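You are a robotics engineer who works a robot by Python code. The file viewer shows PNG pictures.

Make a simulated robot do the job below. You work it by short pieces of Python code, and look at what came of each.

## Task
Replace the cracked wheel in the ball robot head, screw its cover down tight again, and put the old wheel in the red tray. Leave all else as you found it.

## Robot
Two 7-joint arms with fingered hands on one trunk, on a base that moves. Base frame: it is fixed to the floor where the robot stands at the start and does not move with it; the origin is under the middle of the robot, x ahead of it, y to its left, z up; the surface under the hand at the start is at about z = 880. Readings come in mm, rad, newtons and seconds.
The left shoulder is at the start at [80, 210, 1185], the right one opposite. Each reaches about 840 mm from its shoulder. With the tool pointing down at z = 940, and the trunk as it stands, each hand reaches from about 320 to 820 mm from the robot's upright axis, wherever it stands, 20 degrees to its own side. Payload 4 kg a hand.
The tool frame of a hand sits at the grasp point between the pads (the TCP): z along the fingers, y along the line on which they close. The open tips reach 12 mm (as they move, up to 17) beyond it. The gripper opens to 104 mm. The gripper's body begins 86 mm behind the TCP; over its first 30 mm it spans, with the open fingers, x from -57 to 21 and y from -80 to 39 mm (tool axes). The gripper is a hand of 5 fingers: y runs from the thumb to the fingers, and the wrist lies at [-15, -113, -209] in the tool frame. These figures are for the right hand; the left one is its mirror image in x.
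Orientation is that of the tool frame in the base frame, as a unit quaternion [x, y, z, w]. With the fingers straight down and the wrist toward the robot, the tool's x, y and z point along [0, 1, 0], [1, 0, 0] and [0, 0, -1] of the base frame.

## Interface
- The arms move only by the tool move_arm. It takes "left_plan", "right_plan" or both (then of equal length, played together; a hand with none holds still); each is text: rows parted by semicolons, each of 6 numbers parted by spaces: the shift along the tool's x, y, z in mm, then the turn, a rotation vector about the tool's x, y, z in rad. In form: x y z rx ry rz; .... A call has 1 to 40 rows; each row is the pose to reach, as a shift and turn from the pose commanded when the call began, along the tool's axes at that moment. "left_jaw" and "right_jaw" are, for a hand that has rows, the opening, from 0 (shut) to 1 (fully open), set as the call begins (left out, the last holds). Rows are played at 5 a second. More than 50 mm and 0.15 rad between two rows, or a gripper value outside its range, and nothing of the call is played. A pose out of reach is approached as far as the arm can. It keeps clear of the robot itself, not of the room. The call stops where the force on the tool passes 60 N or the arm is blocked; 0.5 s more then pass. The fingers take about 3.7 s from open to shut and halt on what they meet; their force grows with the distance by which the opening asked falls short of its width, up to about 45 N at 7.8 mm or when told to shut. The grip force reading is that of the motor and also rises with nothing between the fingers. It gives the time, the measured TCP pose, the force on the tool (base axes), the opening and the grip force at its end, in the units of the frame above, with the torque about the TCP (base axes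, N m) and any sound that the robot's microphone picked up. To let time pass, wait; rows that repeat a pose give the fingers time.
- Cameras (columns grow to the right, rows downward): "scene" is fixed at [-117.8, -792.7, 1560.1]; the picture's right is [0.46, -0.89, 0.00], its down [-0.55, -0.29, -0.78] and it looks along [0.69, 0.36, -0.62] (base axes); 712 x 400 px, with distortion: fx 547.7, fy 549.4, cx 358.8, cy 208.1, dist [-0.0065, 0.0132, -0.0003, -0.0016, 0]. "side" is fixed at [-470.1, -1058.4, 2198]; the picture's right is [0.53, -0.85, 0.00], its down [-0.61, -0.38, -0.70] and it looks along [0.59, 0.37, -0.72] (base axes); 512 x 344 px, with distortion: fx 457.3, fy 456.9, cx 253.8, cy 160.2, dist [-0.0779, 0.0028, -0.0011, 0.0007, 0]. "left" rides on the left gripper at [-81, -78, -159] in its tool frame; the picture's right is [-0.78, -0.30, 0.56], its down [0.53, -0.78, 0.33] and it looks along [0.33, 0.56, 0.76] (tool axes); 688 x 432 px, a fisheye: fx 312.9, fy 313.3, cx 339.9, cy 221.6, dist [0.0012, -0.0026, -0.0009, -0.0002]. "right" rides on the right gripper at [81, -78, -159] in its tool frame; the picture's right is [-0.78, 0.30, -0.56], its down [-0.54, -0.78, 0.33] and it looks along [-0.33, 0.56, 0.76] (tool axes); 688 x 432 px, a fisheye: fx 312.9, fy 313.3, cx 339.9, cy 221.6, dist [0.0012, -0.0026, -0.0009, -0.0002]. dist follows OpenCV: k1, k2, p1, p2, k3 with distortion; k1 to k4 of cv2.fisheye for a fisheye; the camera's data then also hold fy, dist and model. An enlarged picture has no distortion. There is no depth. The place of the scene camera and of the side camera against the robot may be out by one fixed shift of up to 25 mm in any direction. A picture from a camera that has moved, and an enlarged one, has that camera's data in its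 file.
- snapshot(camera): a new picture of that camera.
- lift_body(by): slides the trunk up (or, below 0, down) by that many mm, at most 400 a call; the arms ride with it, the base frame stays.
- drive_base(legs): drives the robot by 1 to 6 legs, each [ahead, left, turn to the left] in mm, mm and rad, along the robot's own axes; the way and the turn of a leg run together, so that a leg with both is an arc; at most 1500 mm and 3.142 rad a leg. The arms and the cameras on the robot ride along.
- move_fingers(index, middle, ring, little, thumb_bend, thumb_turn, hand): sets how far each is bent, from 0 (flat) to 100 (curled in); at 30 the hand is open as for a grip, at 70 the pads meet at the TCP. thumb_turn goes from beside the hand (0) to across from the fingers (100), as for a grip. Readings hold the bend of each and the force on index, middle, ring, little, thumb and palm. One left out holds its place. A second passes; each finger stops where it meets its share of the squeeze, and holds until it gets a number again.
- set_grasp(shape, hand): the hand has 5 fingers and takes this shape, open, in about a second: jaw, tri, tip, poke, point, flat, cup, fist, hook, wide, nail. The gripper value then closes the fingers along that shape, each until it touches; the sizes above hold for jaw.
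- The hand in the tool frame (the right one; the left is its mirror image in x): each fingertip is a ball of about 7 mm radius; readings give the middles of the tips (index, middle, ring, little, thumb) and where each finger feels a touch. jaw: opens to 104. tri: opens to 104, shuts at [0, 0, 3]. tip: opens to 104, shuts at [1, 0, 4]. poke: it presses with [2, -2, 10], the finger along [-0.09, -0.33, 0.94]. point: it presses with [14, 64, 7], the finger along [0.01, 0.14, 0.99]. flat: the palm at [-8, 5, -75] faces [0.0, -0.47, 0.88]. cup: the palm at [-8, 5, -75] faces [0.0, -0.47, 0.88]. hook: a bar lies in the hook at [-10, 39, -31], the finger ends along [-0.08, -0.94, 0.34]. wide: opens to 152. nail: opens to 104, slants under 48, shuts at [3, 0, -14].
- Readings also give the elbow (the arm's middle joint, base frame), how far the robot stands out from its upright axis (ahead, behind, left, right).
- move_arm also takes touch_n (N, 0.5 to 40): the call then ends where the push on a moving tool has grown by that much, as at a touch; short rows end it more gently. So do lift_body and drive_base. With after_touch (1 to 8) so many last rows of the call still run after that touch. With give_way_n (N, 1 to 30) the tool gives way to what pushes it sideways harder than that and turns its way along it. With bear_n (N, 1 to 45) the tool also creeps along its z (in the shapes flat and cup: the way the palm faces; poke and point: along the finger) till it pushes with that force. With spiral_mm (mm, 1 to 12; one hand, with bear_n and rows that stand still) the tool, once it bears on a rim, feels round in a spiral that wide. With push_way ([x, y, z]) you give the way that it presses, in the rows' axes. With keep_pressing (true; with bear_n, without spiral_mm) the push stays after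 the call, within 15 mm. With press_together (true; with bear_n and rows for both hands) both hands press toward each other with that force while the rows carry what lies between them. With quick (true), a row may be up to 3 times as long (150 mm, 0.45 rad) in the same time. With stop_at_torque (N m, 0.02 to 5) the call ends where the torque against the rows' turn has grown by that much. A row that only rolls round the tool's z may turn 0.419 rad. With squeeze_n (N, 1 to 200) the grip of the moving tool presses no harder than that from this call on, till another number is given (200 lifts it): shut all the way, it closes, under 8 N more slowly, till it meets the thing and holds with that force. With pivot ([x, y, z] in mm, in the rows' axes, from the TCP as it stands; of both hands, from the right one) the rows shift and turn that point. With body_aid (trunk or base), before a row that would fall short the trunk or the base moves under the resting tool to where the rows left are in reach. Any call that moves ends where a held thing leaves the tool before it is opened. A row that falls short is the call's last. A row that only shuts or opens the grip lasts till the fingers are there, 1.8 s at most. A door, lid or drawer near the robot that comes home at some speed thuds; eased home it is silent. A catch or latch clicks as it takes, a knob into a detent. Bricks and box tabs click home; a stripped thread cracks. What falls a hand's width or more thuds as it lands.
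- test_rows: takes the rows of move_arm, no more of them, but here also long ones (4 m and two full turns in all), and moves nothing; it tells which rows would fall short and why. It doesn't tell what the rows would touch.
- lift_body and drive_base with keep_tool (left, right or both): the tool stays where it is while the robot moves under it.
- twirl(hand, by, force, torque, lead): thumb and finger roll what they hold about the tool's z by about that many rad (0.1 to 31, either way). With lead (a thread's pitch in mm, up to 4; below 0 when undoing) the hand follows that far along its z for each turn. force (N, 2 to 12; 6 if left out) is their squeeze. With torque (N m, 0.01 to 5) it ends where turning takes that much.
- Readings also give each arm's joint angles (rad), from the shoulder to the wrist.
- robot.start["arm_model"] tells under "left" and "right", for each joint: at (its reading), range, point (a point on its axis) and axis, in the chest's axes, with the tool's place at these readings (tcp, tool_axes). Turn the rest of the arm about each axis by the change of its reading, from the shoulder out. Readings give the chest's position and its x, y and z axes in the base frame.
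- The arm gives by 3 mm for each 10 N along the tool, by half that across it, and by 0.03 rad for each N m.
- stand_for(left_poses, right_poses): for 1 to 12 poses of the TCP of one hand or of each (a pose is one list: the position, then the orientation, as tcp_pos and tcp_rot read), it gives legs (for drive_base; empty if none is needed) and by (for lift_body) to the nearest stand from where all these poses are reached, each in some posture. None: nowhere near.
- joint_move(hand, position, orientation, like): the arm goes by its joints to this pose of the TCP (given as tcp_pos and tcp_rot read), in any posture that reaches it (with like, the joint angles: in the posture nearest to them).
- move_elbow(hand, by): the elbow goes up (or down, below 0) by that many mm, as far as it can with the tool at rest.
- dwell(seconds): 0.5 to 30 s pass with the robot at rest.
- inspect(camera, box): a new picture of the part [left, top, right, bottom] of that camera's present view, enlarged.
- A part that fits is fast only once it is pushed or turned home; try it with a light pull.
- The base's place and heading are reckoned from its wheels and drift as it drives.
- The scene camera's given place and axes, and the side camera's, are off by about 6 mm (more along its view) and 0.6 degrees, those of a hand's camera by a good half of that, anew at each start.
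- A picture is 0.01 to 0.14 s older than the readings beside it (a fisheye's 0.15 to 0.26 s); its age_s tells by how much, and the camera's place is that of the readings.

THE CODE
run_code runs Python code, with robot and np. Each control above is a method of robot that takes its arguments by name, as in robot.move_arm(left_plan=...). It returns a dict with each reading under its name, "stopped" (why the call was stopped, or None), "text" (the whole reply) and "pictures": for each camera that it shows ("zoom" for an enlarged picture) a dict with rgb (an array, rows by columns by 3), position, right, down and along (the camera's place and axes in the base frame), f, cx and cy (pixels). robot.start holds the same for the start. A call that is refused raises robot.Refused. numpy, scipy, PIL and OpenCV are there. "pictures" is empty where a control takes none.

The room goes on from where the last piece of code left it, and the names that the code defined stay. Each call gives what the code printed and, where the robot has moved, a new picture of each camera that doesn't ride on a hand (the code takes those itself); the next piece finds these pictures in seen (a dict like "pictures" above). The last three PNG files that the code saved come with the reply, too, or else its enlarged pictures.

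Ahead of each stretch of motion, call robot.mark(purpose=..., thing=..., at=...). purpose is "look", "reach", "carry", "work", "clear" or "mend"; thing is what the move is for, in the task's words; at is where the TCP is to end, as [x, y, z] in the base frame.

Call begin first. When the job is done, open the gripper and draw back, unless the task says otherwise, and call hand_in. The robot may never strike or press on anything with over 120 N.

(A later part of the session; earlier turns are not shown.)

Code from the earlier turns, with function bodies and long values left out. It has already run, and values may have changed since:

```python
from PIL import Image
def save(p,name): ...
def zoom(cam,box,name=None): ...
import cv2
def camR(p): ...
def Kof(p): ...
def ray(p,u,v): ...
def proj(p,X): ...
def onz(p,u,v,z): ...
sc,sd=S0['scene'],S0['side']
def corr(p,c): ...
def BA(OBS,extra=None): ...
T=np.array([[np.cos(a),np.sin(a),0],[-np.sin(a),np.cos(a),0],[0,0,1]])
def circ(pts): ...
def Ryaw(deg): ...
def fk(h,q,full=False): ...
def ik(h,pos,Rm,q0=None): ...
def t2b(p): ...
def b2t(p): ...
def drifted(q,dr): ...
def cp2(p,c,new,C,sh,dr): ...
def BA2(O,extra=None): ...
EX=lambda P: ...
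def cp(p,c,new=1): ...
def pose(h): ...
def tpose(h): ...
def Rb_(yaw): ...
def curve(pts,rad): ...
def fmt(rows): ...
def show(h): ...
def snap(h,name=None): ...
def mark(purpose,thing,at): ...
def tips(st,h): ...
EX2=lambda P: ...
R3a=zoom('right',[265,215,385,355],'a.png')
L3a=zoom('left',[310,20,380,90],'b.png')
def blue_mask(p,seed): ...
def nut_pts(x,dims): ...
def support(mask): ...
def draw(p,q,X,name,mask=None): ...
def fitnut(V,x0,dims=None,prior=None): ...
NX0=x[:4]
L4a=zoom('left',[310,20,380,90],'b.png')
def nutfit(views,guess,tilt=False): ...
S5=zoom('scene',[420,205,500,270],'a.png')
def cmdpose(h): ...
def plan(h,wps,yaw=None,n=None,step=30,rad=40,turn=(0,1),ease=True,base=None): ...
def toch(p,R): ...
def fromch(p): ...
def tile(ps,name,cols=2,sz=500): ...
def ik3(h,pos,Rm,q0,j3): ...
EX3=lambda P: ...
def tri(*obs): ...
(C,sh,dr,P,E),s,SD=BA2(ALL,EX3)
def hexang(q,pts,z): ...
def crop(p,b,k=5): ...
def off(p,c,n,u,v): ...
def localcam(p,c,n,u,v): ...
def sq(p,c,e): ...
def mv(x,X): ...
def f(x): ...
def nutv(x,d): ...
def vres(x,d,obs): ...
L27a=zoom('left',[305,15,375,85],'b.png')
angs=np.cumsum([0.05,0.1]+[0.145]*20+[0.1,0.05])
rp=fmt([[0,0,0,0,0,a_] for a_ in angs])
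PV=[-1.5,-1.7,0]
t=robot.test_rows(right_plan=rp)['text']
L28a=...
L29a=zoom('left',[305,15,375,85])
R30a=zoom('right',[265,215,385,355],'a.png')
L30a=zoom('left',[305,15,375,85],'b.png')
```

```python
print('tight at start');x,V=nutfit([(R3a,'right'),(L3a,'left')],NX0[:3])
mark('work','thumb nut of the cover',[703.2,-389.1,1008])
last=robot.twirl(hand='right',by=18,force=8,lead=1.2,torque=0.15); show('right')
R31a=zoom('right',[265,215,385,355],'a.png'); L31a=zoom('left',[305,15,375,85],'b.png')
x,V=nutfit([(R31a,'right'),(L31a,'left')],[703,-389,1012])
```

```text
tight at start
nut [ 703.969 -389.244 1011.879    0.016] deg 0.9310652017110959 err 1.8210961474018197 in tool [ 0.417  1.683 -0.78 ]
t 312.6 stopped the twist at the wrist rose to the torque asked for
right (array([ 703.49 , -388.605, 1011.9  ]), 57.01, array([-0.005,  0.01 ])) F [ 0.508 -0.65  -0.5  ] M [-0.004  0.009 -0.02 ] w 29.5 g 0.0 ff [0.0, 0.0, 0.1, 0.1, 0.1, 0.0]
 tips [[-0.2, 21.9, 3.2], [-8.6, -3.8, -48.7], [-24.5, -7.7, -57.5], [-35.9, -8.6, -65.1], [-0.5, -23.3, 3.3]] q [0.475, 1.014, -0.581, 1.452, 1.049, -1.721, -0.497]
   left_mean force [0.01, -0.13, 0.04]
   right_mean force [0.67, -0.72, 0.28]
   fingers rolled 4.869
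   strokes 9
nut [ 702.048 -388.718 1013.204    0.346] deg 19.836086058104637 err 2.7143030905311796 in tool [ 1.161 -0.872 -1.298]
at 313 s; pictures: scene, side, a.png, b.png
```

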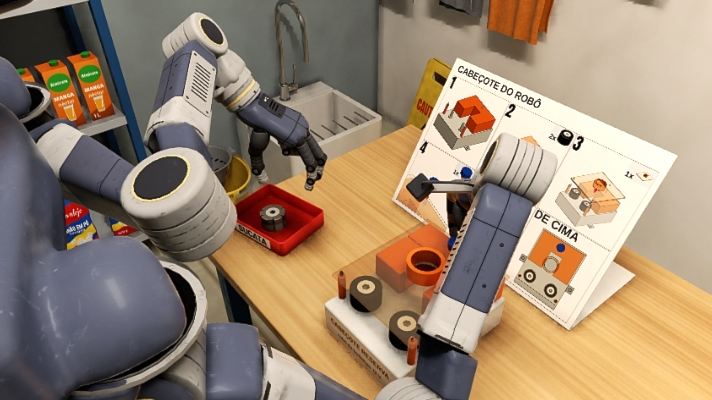

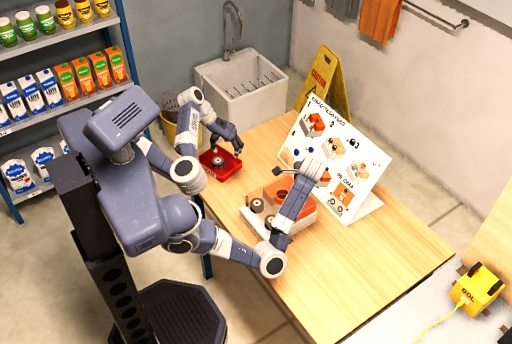

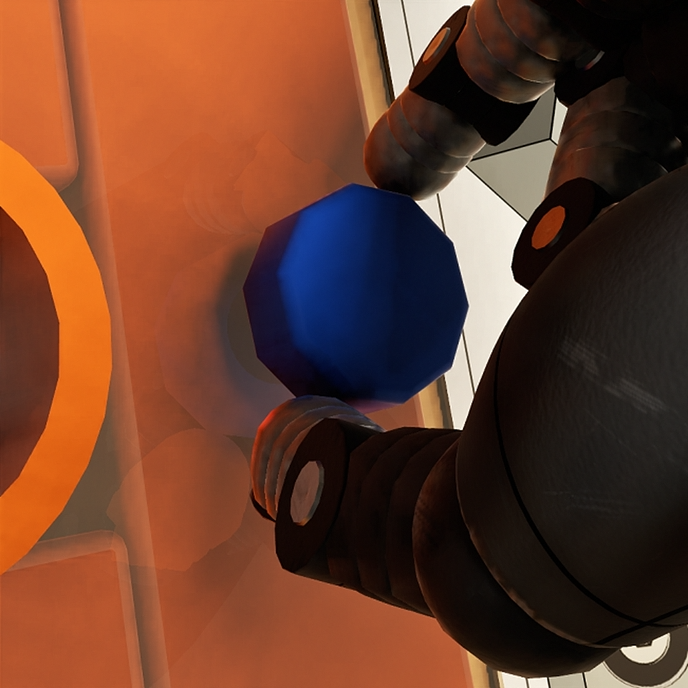

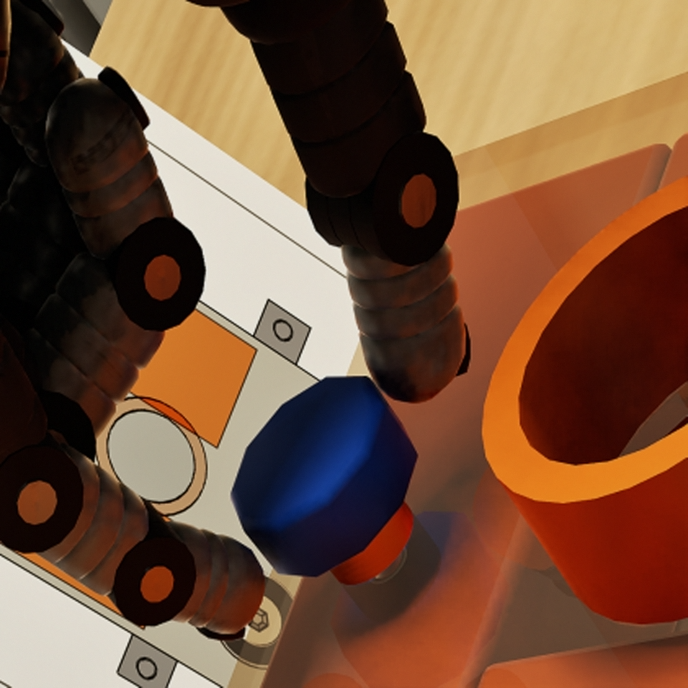

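```python
Image.fromarray(np.vstack([np.hstack([crop(L3a,[310,410,440,540],4),crop(L4a,[310,410,440,540],4)]),np.hstack([crop(L31a,[312,489,442,619],4),crop(L30a,[312,489,442,619],4)])])).save('a.png')
def neckgap(p,neck,hole):
    q=cp(p,'left'); sxy=(T@P['stud'])[:2]
    an=np.linspace(0,2*np.pi,1000)
    def dist(c,r,L):
        pr=proj(q,np.c_[c[0]+r*np.cos(an),c[1]+r*np.sin(an),np.full(1000,c[2])]@T); return [np.linalg.norm(pr-uv,axis=1).min() for uv in L]
    return dist
def nutz(p,ref,guess):
    q=cp(p,'left'); m=blue_mask(p,proj(q,t2b([703,-389,guess-4]))[0]); v,u=np.nonzero(m)
    hull=cv2.convexHull(np.c_[u,v].astype(np.int32)); mo=cv2.moments(hull); cu,cv_=mo['m10']/mo['m00'],mo['m01']/mo['m00']
    o,d=ray(q,*ref); X=t2b(REF); w=X-o; e=w-d*(w@d); o,d=ray(q,cu,cv_); o=T@(o+e); d=T@d
    sxy=(T@P['stud'])[:2]; t=((sxy-o[:2])@d[:2])/(d[:2]@d[:2]); return o+t*d
REF=T@onz(cp(L3a,'left'),490,588,985.7); print(REF)
for n,p,r in[('start',L3a,(490,588)),('1 turn off',L4a,(490,589)),('before',L30a,(479,667)),('now',L31a,(479,667))]: print(n,nutz(p,r,1012))
Image.fromarray(np.hstack([crop(L3a,[460,560,520,620],6),crop(L4a,[460,560,520,620],6),crop(L31a,[449,639,509,699],6)])).save('b.png')
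print(T@np.array(last['right_elbow']))
```

```text
[ 672.946 -363.995  985.7  ]
start [ 703.138 -388.629 1005.618]
1 turn off [ 703.056 -388.714 1006.513]
before [ 702.323 -389.487 1005.294]
now [ 702.234 -389.582 1004.627]
Traceback (most recent call last):
  File "code67", line 16, in <module>
    Image.fromarray(np.hstack([crop(L3a,[460,560,520,620],6),crop(L4a,[460,560,520,620],6),crop(L31a,[449,639,509,699],6)])).save('b.png')
                    ~~~~~~~~~^^^^^^^^^^^^^^^^^^^^^^^^^^^^^^^^^^^^^^^^^^^^^^^^^^^^^^^^^^^^^^^^^^^^^^^^^^^^^^^^^^^^^^^^^^^^^^
ValueError: all the input array dimensions except for the concatenation axis must match exactly, but along dimension 0, the array at index 0 has size 360 and the array at index 2 has size 294
at 313 s; pictures: a.png
```

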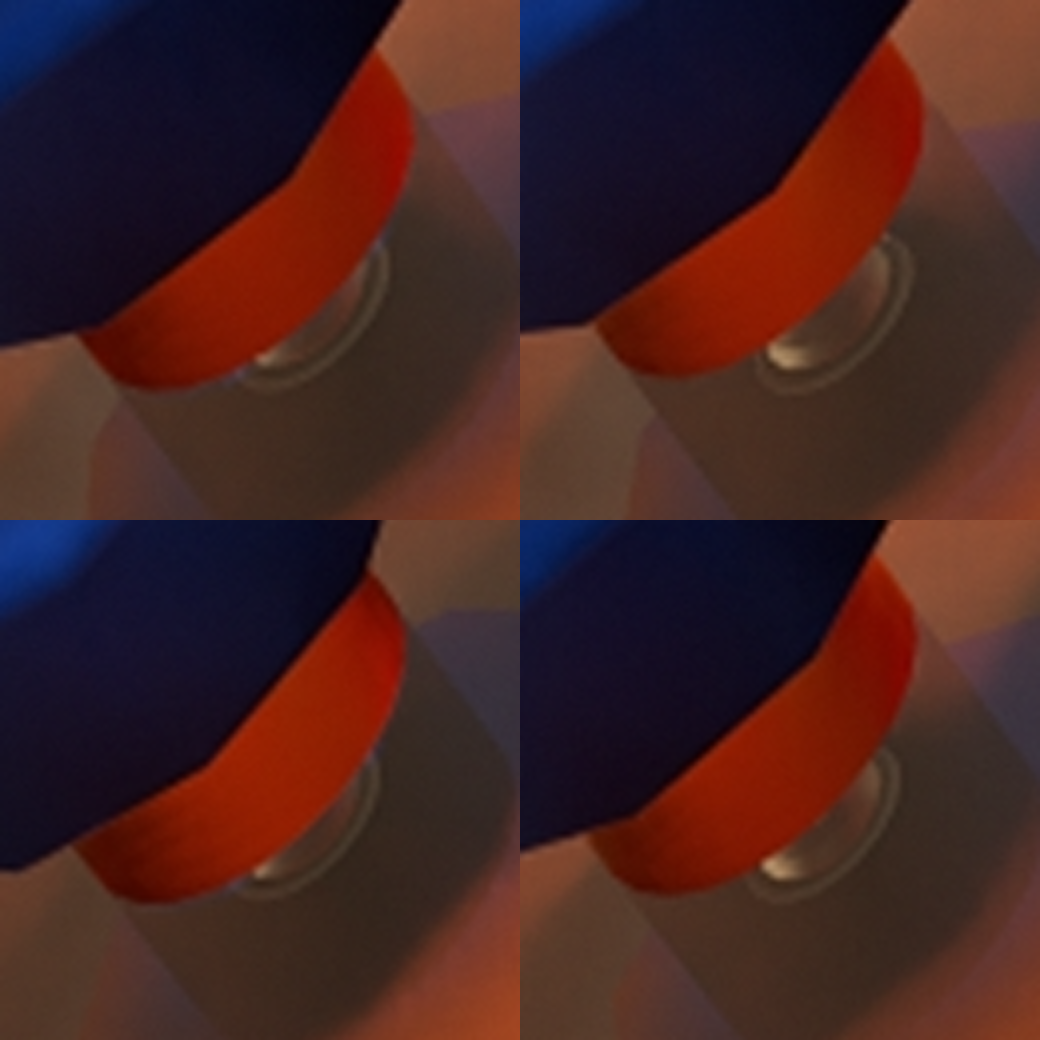

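```python
mark('work','thumb nut of the cover',[703.0,-388.9,1009])
last=robot.move_arm(right_plan=plan('right',[[702.9,-388.9,1009.0]],57,n=2)); show('right')
last=robot.move_arm(right_plan='0 0 0 0 0 0',right_jaw=0,squeeze_n=10); show('right')
last=robot.move_arm(right_plan=fmt([[0,0,0,0,0,a_] for a_ in list(np.arange(1,11)*0.035)+[0.35,0.35]]),stop_at_torque=0.24); show('right')
R32a=zoom('right',[265,215,385,355],'a.png'); L32a=zoom('left',[305,15,375,85],'b.png')
Image.fromarray(np.hstack([crop(p,[220,360,440,600],3) for p in(L31a,L32a)])).save('c.png')
```

```text
t 313.4 stopped None
right (array([ 703.337, -388.016, 1010.1  ]), 57.01, array([0.004, 0.004])) F [0.782 0.457 0.6  ] M [-0.045  0.002  0.   ] w 29.5 g 0.1 ff [0.0, 0.1, 0.0, 0.1, 0.0, 0.1]
 tips [[-0.2, 21.9, 3.2], [-8.1, -3.7, -47.1], [-24.5, -6.9, -56.0], [-37.6, -8.1, -61.2], [0.4, -23.1, 2.3]] q [0.475, 1.011, -0.585, 1.461, 1.044, -1.717, -0.497]
   right joints allow a turn about the tool's z of [3.316, -1.396]
t 314.4 stopped None
right (array([ 703.266, -387.61 , 1010.1  ]), 57.01, array([0.   , 0.004])) F [-0.427  0.467  0.   ] M [-0.004  0.009  0.03 ] w 20.3 g 9.1 ff [10.3, 0.0, 0.0, 0.0, 9.5, 0.1]
 tips [[-0.2, 18.0, 3.8], [-8.8, -4.1, -51.6], [-24.4, -7.1, -59.6], [-35.5, -7.9, -66.9], [0.7, -21.1, 2.9]] q [0.475, 1.011, -0.585, 1.461, 1.044, -1.717, -0.497]
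   left_mean force [-0.12, -0.11, -0.15]
   right_mean force [0.05, 0.08, 0.0]
   right_touch [[-0.8, 13.8, 5.5], None, None, None, [-0.3, -15.1, 4.4]]
   right joints allow a turn about the tool's z of [3.316, -1.396]
t 318.2 stopped None
right (array([ 702.363, -387.793, 1009.5  ]), 37.31, array([0.002, 0.008])) F [-0.763  2.944  0.1  ] M [0.014 0.017 0.18 ] w 20.9 g 9.8 ff [11.7, 0.0, 0.0, 0.0, 8.6, 0.0]
 tips [[-0.2, 18.0, 3.8], [-9.1, -2.8, -58.1], [-24.8, -4.0, -66.7], [-37.1, -5.1, -70.3], [1.0, -20.0, 3.5]] q [0.469, 0.949, -0.606, 1.616, 0.822, -1.695, -0.147]
   left_mean force [-0.26, -0.03, -0.26]
   right_mean force [0.82, 3.86, -0.15]
   right_touch [[-1.4, 13.5, 4.2], None, None, None, [0.1, -14.5, 4.4]]
   right joints allow a turn about the tool's z of [2.967, -1.745]
at 318 s; pictures: scene, side, a.png, b.png, c.png
```

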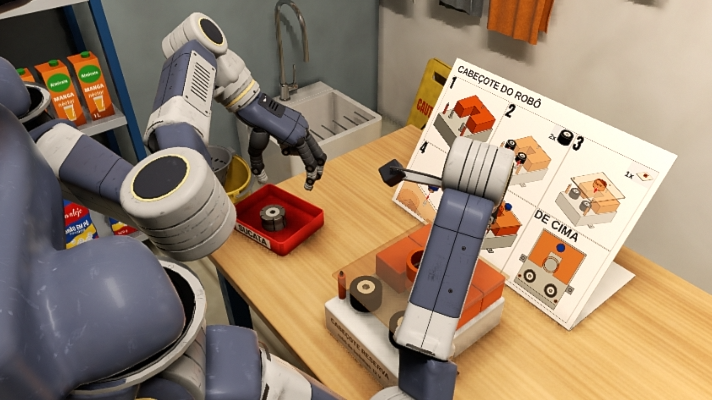

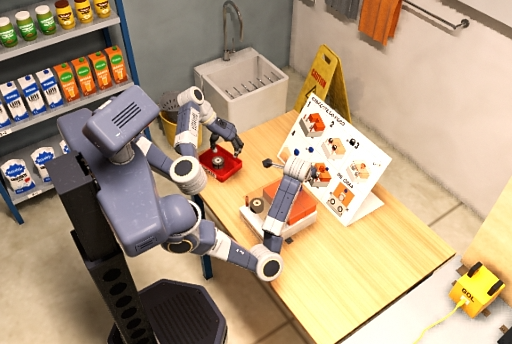

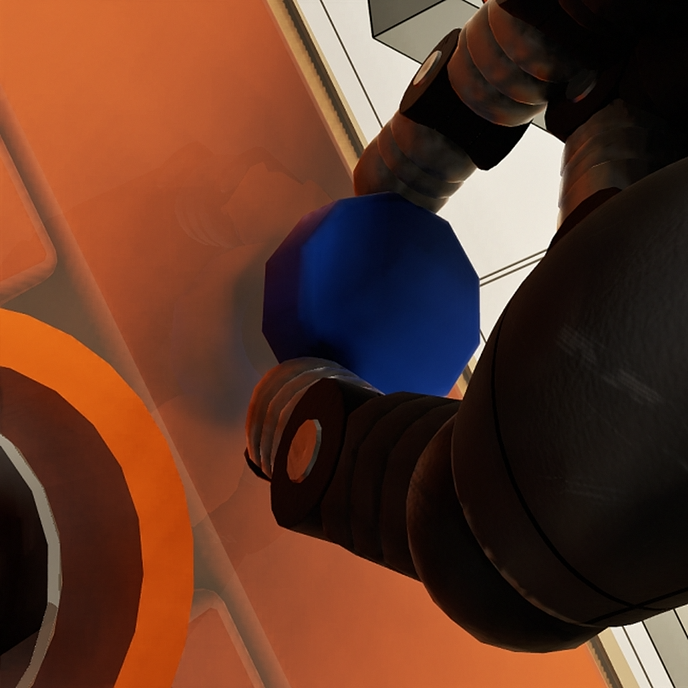

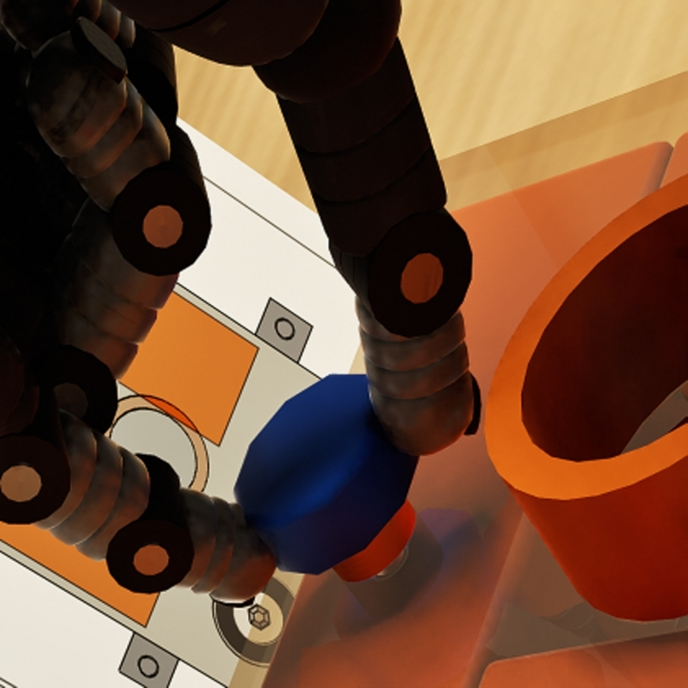

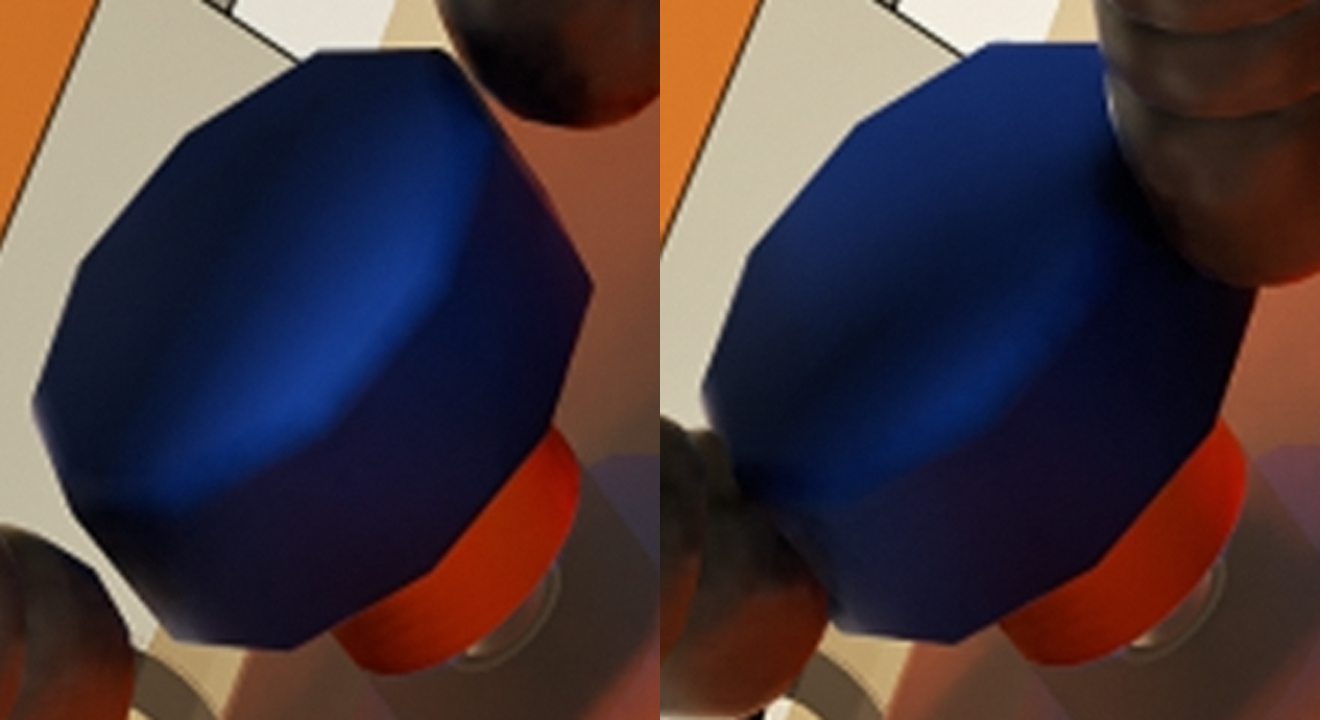

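```python
mark('clear','ball robot head',[580,-640,1080])
last=robot.move_arm(right_plan='0 0 0 0 0 0',right_jaw=0.42); show('right')
c=T@cmdpose('right')[0]
rp=plan('right',[[c[0],c[1],1080],[580,-640,1080]],25,n=14,rad=35,turn=(0.2,1))
lp=plan('left',[[555,-110,1070]],-25,n=14)
t=robot.test_rows(left_plan=lp,right_plan=rp)['text']; print(t)
if t.startswith('every row'):
    last=robot.move_arm(left_plan=lp,right_plan=rp,left_jaw=1,right_jaw=1); show('right'); show('left')
F1=zoom('scene',[320,215,520,385],'a.png')
F2=zoom('scene',[215,150,345,260],'b.png')
F=robot.snapshot(camera='scene')['pictures']['scene']
Image.fromarray(np.abs(np.array(F['rgb']).astype(int)-np.array(sc['rgb']).astype(int)).clip(0,255).astype(np.uint8)).save('c.png')
```

```text
t 320.8 stopped None
right (array([ 702.545, -387.712, 1009.7  ]), 37.63, array([-0.   ,  0.006])) F [-0.203  0.457 -0.2  ] M [-0.037 -0.016 -0.03 ] w 42.2 g 0.0 ff [0.0, 0.1, 0.0, 0.1, 0.0, 0.1]
 tips [[0.2, 28.9, 3.9], [-9.1, -4.0, -47.6], [-25.5, -6.3, -57.7], [-36.0, -7.7, -62.0], [0.2, -29.4, 3.3]] q [0.468, 0.953, -0.604, 1.611, 0.826, -1.696, -0.148]
   left_mean force [0.14, -0.06, -0.03]
   right_mean force [0.04, 0.46, -0.31]
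   right joints allow a turn about the tool's z of [1.047, -1.92]
every row is in reach
left fingertips at the last pose, as now bent (base frame): [[480.0, -360.0, 1066.0], [493.0, -349.0, 1066.0], [477.0, -304.0, 1125.0], [484.0, -296.0, 1132.0], [438.0, -297.0, 1067.0]]
right fingertips at the last pose, as now bent (base frame): [[299.0, -820.0, 1076.0], [266.0, -830.0, 1128.0], [264.0, -846.0, 1137.0], [263.0, -857.0, 1142.0], [240.0, -821.0, 1077.0]]
t 324.1 stopped None
right (array([ 579.769, -640.435, 1080.7  ]), 25.12, array([-0.002,  0.007])) F [0.  0.  0.4] M [-0.008  0.018 -0.03 ] w 97.2 g 0.0 ff [0.0, 0.0, 0.1, 0.1, 0.0, 0.0]
 tips [[0.0, 57.2, 3.4], [-9.3, -3.1, -47.1], [-25.6, -6.5, -55.1], [-36.0, -7.7, -62.0], [0.9, -59.7, 1.7]] q [1.372, 1.227, -0.777, 1.703, 1.452, -1.747, -0.274]
   left joints allow a turn about the tool's z of [0.0, -2.618]
   right joints allow a turn about the tool's z of [1.745, -1.396]
t 324.1 stopped None
left (array([ 554.053, -109.773, 1069.8  ]), -25.16, array([-0.004,  0.001])) F [0.762 0.01  0.1  ] M [0.028 0.035 0.   ] w 95.8 g 0.1 ff [0.0, 0.0, 0.0, 0.0, 0.1, 0.0]
 tips [[-10.0, 57.2, 3.0], [8.5, 59.0, 4.1], [25.1, -6.7, -55.0], [36.2, -7.8, -62.0], [-0.5, -59.2, 1.0]] q [-1.15, 1.677, 1.19, 2.169, -1.227, -1.744, -1.382]
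   left joints allow a turn about the tool's z of [0.0, -2.618]
   right joints allow a turn about the tool's z of [1.745, -1.396]
at 325 s; pictures: scene, side, a.png, b.png, c.png
```

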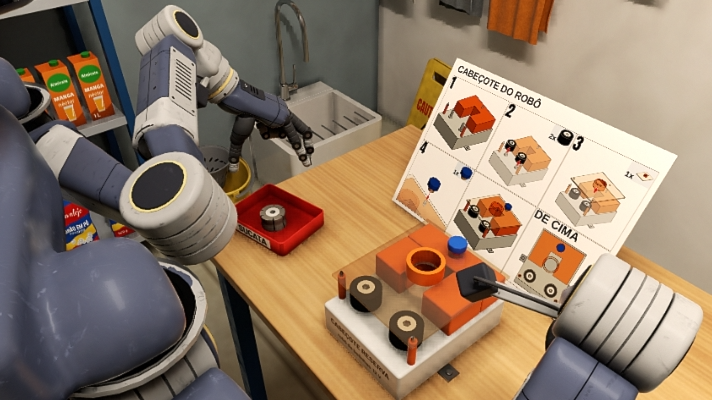

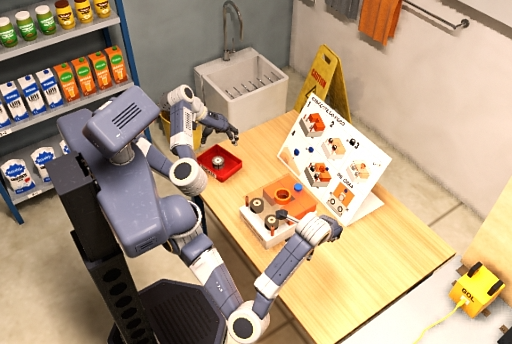

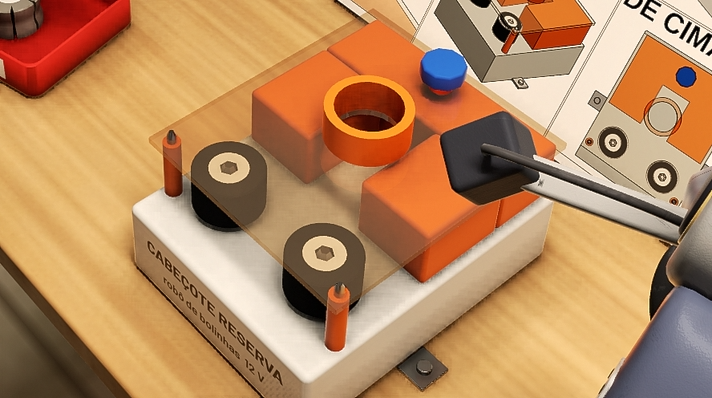

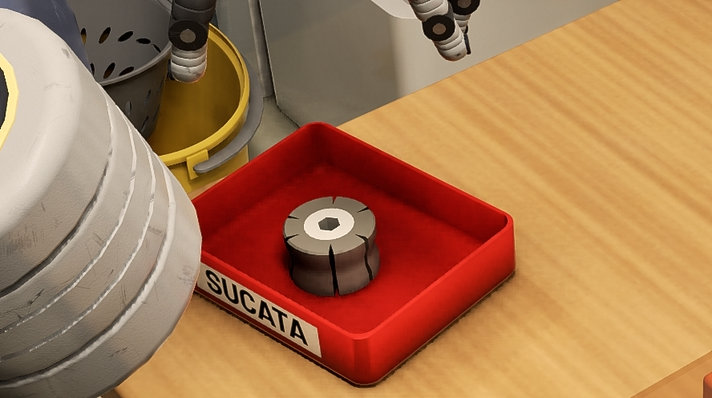

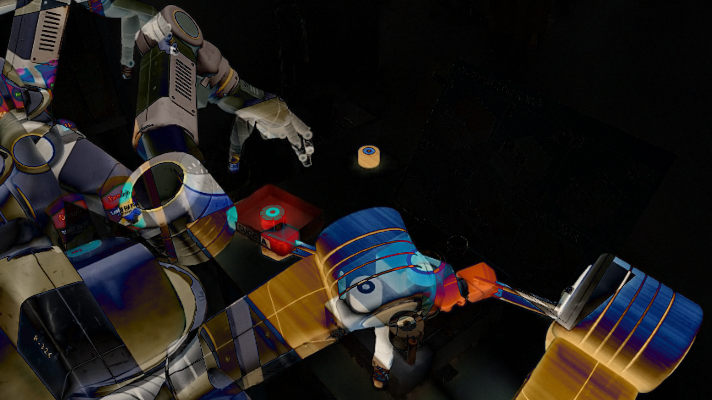

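Request:
hand_in()

```text
Handed in.
```

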